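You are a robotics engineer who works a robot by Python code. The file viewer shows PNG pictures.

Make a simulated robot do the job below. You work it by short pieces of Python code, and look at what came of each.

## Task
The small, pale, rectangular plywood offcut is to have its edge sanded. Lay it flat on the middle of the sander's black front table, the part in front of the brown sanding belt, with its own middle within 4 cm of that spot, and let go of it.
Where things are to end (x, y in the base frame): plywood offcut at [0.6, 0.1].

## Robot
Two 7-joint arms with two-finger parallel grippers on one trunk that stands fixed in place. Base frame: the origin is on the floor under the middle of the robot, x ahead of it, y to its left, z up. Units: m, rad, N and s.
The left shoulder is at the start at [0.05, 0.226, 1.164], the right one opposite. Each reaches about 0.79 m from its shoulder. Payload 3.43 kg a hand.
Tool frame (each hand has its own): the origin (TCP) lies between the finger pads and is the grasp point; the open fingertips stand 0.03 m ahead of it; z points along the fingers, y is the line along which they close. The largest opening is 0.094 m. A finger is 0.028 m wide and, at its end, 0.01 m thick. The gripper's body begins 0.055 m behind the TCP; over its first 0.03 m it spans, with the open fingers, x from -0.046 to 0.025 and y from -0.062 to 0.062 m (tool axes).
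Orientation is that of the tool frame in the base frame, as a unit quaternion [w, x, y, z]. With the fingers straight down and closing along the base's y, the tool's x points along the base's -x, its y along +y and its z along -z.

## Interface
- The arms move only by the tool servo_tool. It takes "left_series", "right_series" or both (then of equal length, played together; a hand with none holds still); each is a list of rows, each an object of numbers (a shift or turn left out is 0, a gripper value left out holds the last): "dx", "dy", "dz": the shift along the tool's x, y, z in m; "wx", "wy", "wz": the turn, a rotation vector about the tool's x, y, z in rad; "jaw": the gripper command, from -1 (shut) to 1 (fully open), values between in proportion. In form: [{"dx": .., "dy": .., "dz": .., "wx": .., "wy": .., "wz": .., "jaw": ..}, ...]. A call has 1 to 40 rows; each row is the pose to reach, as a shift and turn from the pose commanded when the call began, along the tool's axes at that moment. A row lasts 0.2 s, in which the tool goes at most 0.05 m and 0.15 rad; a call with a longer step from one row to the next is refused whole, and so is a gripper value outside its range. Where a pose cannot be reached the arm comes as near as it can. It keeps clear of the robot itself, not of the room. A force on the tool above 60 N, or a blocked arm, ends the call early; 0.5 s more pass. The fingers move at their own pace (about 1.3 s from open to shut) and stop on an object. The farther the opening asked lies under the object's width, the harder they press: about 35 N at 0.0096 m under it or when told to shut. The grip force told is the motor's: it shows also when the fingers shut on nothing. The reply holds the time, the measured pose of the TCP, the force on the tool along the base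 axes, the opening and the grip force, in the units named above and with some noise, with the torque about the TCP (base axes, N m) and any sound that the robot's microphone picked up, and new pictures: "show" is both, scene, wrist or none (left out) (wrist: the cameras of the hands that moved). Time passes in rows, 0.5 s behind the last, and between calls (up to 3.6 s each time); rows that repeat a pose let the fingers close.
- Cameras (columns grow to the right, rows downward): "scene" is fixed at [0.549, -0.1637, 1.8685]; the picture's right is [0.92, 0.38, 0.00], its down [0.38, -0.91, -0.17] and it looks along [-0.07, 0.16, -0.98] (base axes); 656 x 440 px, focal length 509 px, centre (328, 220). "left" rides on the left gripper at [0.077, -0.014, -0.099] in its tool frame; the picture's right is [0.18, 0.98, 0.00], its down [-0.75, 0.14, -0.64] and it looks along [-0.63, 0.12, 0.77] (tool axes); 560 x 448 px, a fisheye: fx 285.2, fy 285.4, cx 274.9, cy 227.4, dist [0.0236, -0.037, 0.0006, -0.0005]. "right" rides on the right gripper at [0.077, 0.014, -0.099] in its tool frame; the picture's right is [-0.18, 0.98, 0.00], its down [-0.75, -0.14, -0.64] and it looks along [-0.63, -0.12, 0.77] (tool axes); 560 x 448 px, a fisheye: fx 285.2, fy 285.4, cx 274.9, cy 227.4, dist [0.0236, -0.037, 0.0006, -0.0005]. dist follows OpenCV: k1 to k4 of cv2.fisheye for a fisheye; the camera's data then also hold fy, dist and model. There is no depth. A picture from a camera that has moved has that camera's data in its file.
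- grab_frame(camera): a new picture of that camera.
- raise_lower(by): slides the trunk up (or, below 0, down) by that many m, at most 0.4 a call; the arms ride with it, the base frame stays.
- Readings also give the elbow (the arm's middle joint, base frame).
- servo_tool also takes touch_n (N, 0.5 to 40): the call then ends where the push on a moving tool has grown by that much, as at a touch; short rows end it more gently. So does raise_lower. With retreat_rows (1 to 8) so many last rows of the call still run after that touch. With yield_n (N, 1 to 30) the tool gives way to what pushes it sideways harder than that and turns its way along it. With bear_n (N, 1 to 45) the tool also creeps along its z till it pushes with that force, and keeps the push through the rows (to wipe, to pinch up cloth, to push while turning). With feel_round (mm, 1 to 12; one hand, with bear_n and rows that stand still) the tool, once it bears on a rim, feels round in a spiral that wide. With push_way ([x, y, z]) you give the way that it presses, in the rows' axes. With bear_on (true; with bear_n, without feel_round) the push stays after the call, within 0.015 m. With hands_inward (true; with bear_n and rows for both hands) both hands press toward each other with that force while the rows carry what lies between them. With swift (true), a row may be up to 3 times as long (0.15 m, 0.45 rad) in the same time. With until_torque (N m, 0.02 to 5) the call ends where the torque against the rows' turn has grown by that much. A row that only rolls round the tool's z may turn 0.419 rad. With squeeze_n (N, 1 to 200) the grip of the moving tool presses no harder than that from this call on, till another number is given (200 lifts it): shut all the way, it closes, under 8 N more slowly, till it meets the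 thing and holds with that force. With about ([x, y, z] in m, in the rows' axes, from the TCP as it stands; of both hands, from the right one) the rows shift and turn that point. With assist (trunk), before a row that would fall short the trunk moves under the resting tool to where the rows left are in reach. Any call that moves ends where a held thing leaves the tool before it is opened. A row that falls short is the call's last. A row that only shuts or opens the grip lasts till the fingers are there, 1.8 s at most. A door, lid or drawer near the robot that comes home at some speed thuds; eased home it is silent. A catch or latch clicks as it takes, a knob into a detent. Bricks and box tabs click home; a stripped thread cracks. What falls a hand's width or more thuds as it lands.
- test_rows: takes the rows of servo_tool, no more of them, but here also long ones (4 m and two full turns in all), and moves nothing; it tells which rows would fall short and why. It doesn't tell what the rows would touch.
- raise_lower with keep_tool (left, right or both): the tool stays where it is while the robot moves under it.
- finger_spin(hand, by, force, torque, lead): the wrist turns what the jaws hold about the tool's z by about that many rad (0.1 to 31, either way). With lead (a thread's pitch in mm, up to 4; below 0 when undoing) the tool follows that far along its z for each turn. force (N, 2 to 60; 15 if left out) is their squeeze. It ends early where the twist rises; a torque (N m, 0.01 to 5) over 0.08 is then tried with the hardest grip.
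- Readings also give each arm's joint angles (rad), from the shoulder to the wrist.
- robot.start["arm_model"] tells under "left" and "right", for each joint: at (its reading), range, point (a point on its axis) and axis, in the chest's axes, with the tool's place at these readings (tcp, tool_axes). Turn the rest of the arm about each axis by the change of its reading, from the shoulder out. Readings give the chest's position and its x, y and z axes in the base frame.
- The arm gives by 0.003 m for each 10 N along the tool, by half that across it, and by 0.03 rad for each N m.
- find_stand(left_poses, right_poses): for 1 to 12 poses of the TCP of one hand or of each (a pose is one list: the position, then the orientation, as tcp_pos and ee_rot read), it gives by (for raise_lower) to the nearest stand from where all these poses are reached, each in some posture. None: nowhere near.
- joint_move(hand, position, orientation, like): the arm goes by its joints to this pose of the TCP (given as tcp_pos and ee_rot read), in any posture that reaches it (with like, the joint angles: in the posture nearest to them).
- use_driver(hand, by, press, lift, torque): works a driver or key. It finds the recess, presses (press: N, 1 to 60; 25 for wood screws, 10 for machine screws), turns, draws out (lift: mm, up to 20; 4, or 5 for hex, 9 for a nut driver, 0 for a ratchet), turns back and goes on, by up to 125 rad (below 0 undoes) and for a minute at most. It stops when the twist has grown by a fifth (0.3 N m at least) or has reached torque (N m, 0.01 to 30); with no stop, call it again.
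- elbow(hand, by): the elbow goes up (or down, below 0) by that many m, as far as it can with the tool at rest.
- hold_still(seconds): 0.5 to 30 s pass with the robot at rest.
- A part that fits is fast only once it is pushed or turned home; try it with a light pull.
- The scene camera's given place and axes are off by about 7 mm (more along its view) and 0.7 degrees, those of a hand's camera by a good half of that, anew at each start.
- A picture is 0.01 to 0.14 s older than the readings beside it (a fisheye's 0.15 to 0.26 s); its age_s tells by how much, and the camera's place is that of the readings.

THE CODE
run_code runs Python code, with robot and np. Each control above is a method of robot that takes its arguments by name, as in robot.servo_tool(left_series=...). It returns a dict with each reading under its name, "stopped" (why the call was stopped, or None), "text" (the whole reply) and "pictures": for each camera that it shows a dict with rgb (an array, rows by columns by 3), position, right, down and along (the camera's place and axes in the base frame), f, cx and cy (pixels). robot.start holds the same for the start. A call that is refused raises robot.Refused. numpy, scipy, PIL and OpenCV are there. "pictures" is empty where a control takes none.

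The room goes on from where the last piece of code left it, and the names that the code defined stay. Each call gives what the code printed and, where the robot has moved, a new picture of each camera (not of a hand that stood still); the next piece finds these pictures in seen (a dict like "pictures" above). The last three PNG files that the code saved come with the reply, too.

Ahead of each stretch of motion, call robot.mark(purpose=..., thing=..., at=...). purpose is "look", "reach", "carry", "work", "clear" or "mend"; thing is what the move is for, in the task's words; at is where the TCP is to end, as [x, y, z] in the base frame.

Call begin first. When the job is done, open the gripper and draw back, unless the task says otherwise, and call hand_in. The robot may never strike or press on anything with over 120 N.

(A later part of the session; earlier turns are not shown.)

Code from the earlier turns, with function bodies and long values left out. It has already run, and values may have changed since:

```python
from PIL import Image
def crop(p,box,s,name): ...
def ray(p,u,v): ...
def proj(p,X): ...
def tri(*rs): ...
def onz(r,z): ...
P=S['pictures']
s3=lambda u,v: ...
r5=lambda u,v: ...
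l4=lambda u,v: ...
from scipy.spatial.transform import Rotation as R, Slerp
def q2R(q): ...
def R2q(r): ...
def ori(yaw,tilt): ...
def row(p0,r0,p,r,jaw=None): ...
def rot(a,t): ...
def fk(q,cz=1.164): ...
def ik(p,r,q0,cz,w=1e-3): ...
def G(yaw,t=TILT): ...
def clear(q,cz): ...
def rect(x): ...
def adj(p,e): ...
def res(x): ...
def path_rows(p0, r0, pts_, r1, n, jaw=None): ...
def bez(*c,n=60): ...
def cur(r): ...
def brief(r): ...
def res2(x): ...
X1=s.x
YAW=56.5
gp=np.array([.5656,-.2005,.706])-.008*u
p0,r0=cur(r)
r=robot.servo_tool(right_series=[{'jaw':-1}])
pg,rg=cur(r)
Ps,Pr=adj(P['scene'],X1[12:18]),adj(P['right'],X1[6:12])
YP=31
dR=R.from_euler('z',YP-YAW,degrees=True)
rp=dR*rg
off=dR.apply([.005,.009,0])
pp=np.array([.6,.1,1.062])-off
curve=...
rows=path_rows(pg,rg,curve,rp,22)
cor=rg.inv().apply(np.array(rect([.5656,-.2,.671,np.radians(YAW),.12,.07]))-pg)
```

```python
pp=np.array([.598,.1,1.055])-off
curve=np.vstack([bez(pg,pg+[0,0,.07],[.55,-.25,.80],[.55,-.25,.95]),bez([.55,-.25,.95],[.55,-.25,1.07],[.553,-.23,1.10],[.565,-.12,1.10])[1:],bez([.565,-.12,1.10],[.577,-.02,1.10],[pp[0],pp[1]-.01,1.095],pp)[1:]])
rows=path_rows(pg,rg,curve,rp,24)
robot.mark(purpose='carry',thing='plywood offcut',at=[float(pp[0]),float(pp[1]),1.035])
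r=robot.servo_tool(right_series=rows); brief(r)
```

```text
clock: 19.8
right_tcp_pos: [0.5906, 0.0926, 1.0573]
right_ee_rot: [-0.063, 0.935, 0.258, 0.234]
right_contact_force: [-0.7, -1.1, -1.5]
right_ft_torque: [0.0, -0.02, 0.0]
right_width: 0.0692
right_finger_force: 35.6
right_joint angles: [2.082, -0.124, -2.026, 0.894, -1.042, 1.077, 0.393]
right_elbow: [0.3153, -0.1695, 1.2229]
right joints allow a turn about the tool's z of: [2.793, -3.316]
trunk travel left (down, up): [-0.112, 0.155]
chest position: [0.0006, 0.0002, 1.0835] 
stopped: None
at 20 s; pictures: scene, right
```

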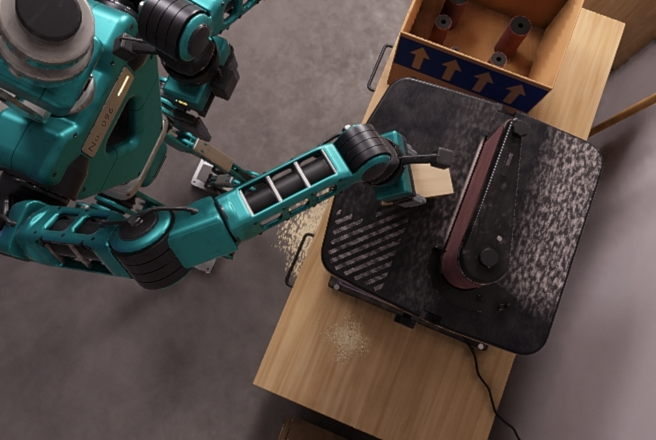

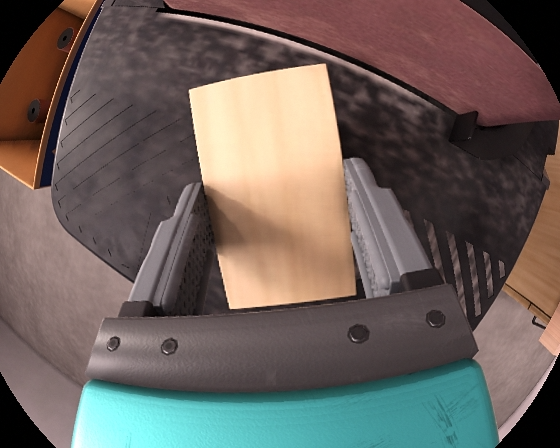

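```python
p0,r0=cur(r)
rows=[row(p0,r0,p0-[0,0,d],r0) for d in (.005,.010,.014,.017,.019,.021,.0225,.024,.0255,.027,.0285,.030,.032,.034,.036)]
r=robot.servo_tool(right_series=rows,touch_n=3); brief(r)
```

```text
clock: 22.4
right_tcp_pos: [0.5915, 0.0931, 1.0321]
right_ee_rot: [-0.062, 0.935, 0.258, 0.236]
right_contact_force: [0.3, -0.4, -0.5]
right_ft_torque: [0.01, -0.05, 0.03]
right_width: 0.0692
right_finger_force: 34.6
right_joint angles: [2.056, -0.113, -2.051, 0.948, -1.073, 1.016, 0.431]
right_elbow: [0.3211, -0.1742, 1.2142]
right joints allow a turn about the tool's z of: [2.793, -3.491]
trunk travel left (down, up): [-0.111, 0.155]
chest position: [0.0005, 0.0002, 1.0835]
stopped in row 11 (right hand): the force on the tool changed by as much as was asked; the commanded pose now lies on the row's line, as far along as the tool got 
stopped: stopped in row 11 (right hand): the force on the tool changed by as much as was asked; the commanded pose now lies on the row's line, as far along as the tool got
at 22 s; pictures: scene, right
```

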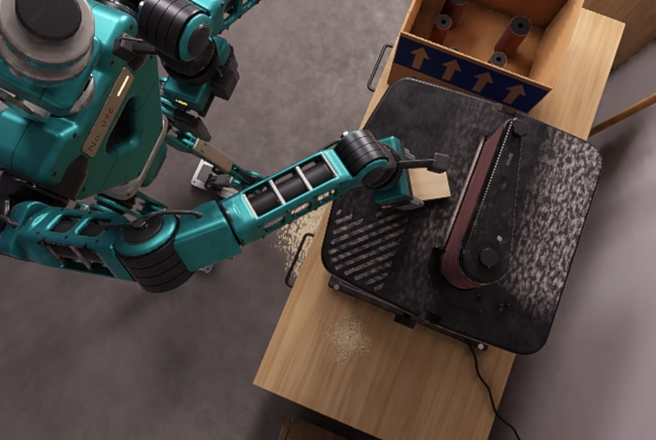

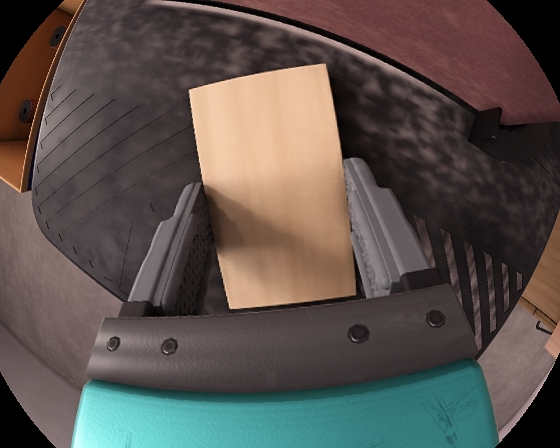

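```python
p0,r0=cur(r); pe=np.array([.52,.02,1.13])
rows=[{'jaw':1}]+path_rows(p0,r0,bez(p0,p0+[-.01,-.006,.075],pe),r0,8,jaw=1)
t=robot.test_rows(right_series=rows)['text']; print(t)
if 'every row' in t:
    robot.mark(purpose='clear',thing='plywood offcut',at=pe.tolist())
    r=robot.servo_tool(right_series=rows); brief(r)
```

```text
every row is in reach
clock: 25.1
right_tcp_pos: [0.5191, 0.021, 1.1281]
right_ee_rot: [-0.062, 0.935, 0.258, 0.236]
right_contact_force: [0.4, 0.6, 0.4]
right_ft_torque: [0.02, -0.03, -0.02]
right_width: 0.094
right_finger_force: 0.1
right_joint angles: [2.34, 0.195, -1.974, 1.368, -1.038, 1.117, 0.525]
right_elbow: [0.2699, -0.2654, 1.2884]
right joints allow a turn about the tool's z of: [2.793, -3.491]
trunk travel left (down, up): [-0.111, 0.155]
chest position: [0.0005, 0.0002, 1.0835] 
stopped: None
at 25 s; pictures: scene, right
```

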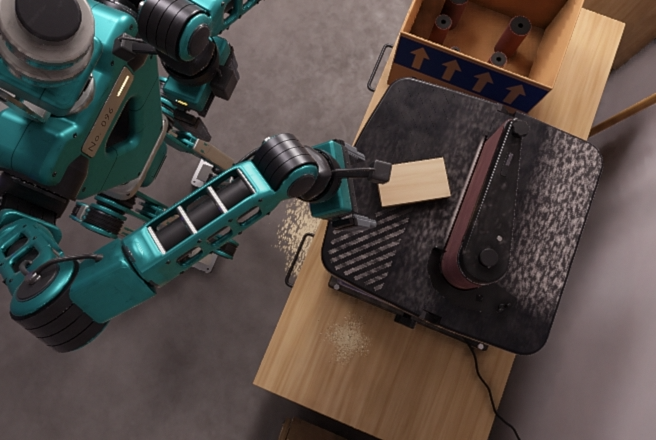

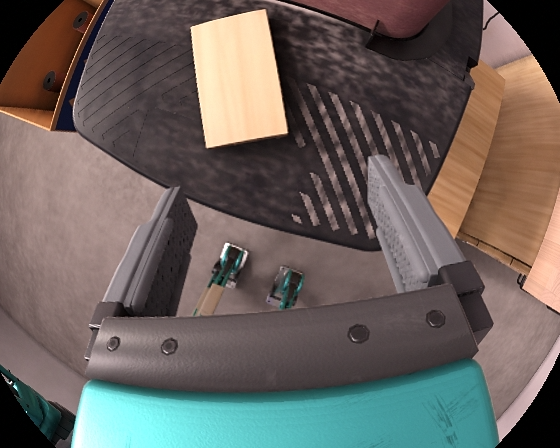

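```python
r=robot.hold_still(seconds=0.5)
Sf=robot.grab_frame(camera='scene')['pictures']['scene']; Vf=robot.grab_frame(camera='right')['pictures']['right']
c=np.array([onz(ray(adj(Sf,X1[12:18]),*uv),1.021) for uv in [(443,157),(450.5,196.5),(382,206)]]); print('scene',(c[0]+c[2])/2,np.linalg.norm(np.diff(c,axis=0),axis=1))
c=np.array([onz(ray(adj(Vf,X1[6:12]),*uv),1.021) for uv in [(206,147),(191,27),(266,10),(288,133)]]); print('hand',c.mean(0),np.linalg.norm(c-np.roll(c,1,0),axis=1))
crop(Sf,(300,60,620,370),3,'a.png'); Image.fromarray(Vf['rgb']).save('b.png')
```

```text
scene [0.6015 0.0937 1.021 ] [0.0707 0.1183]
hand [0.5964 0.0983 1.021 ] [0.0695 0.1172 0.0691 0.1168]
at 26 s; pictures: scene, a.png, b.png
```

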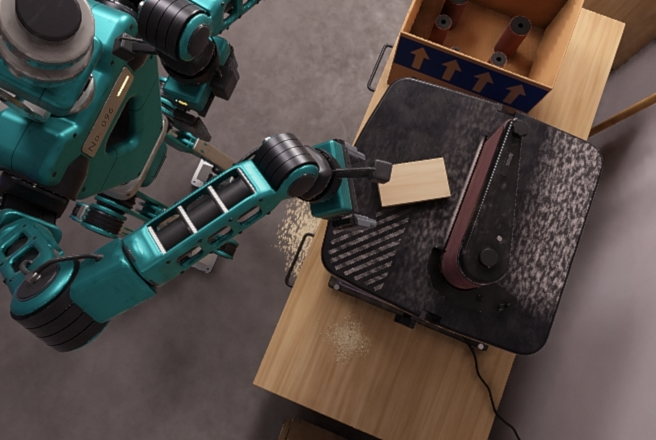

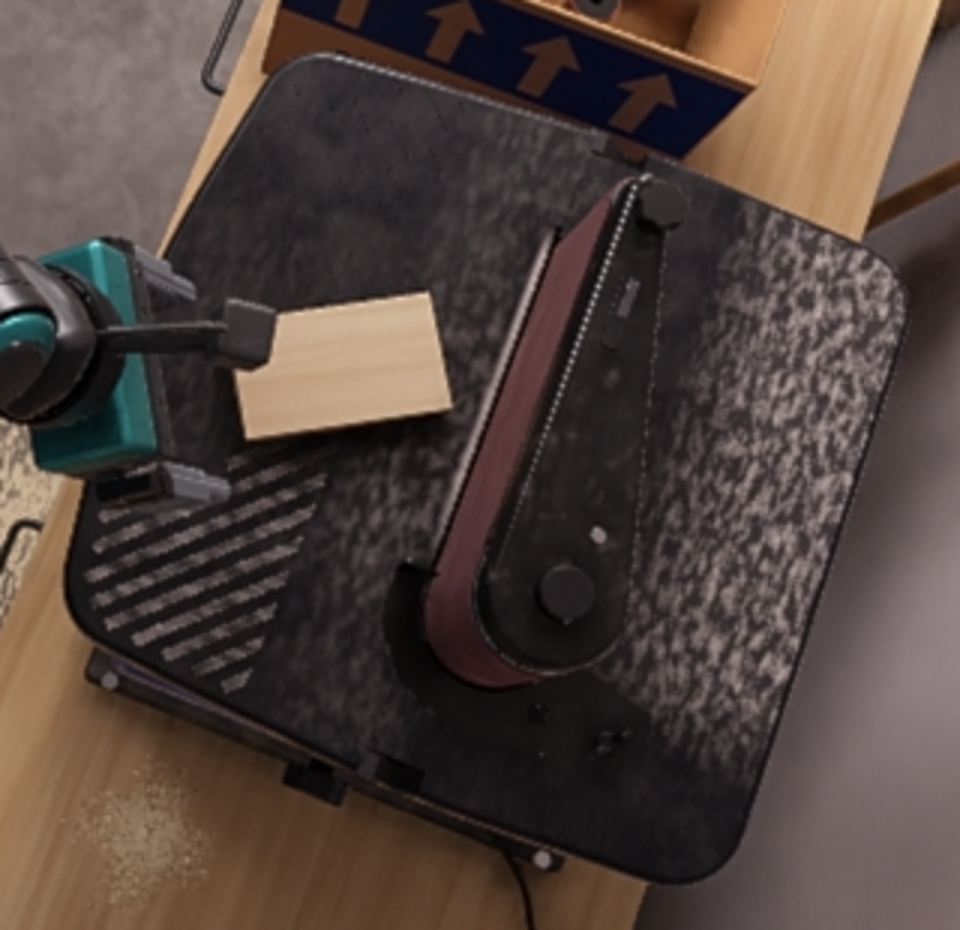

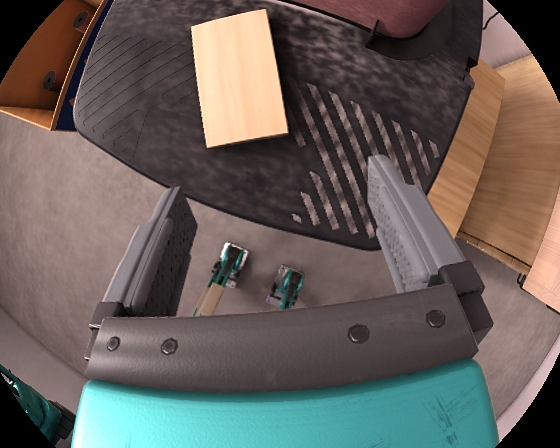

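Request:
hand_in()

```text
Handed in.
```

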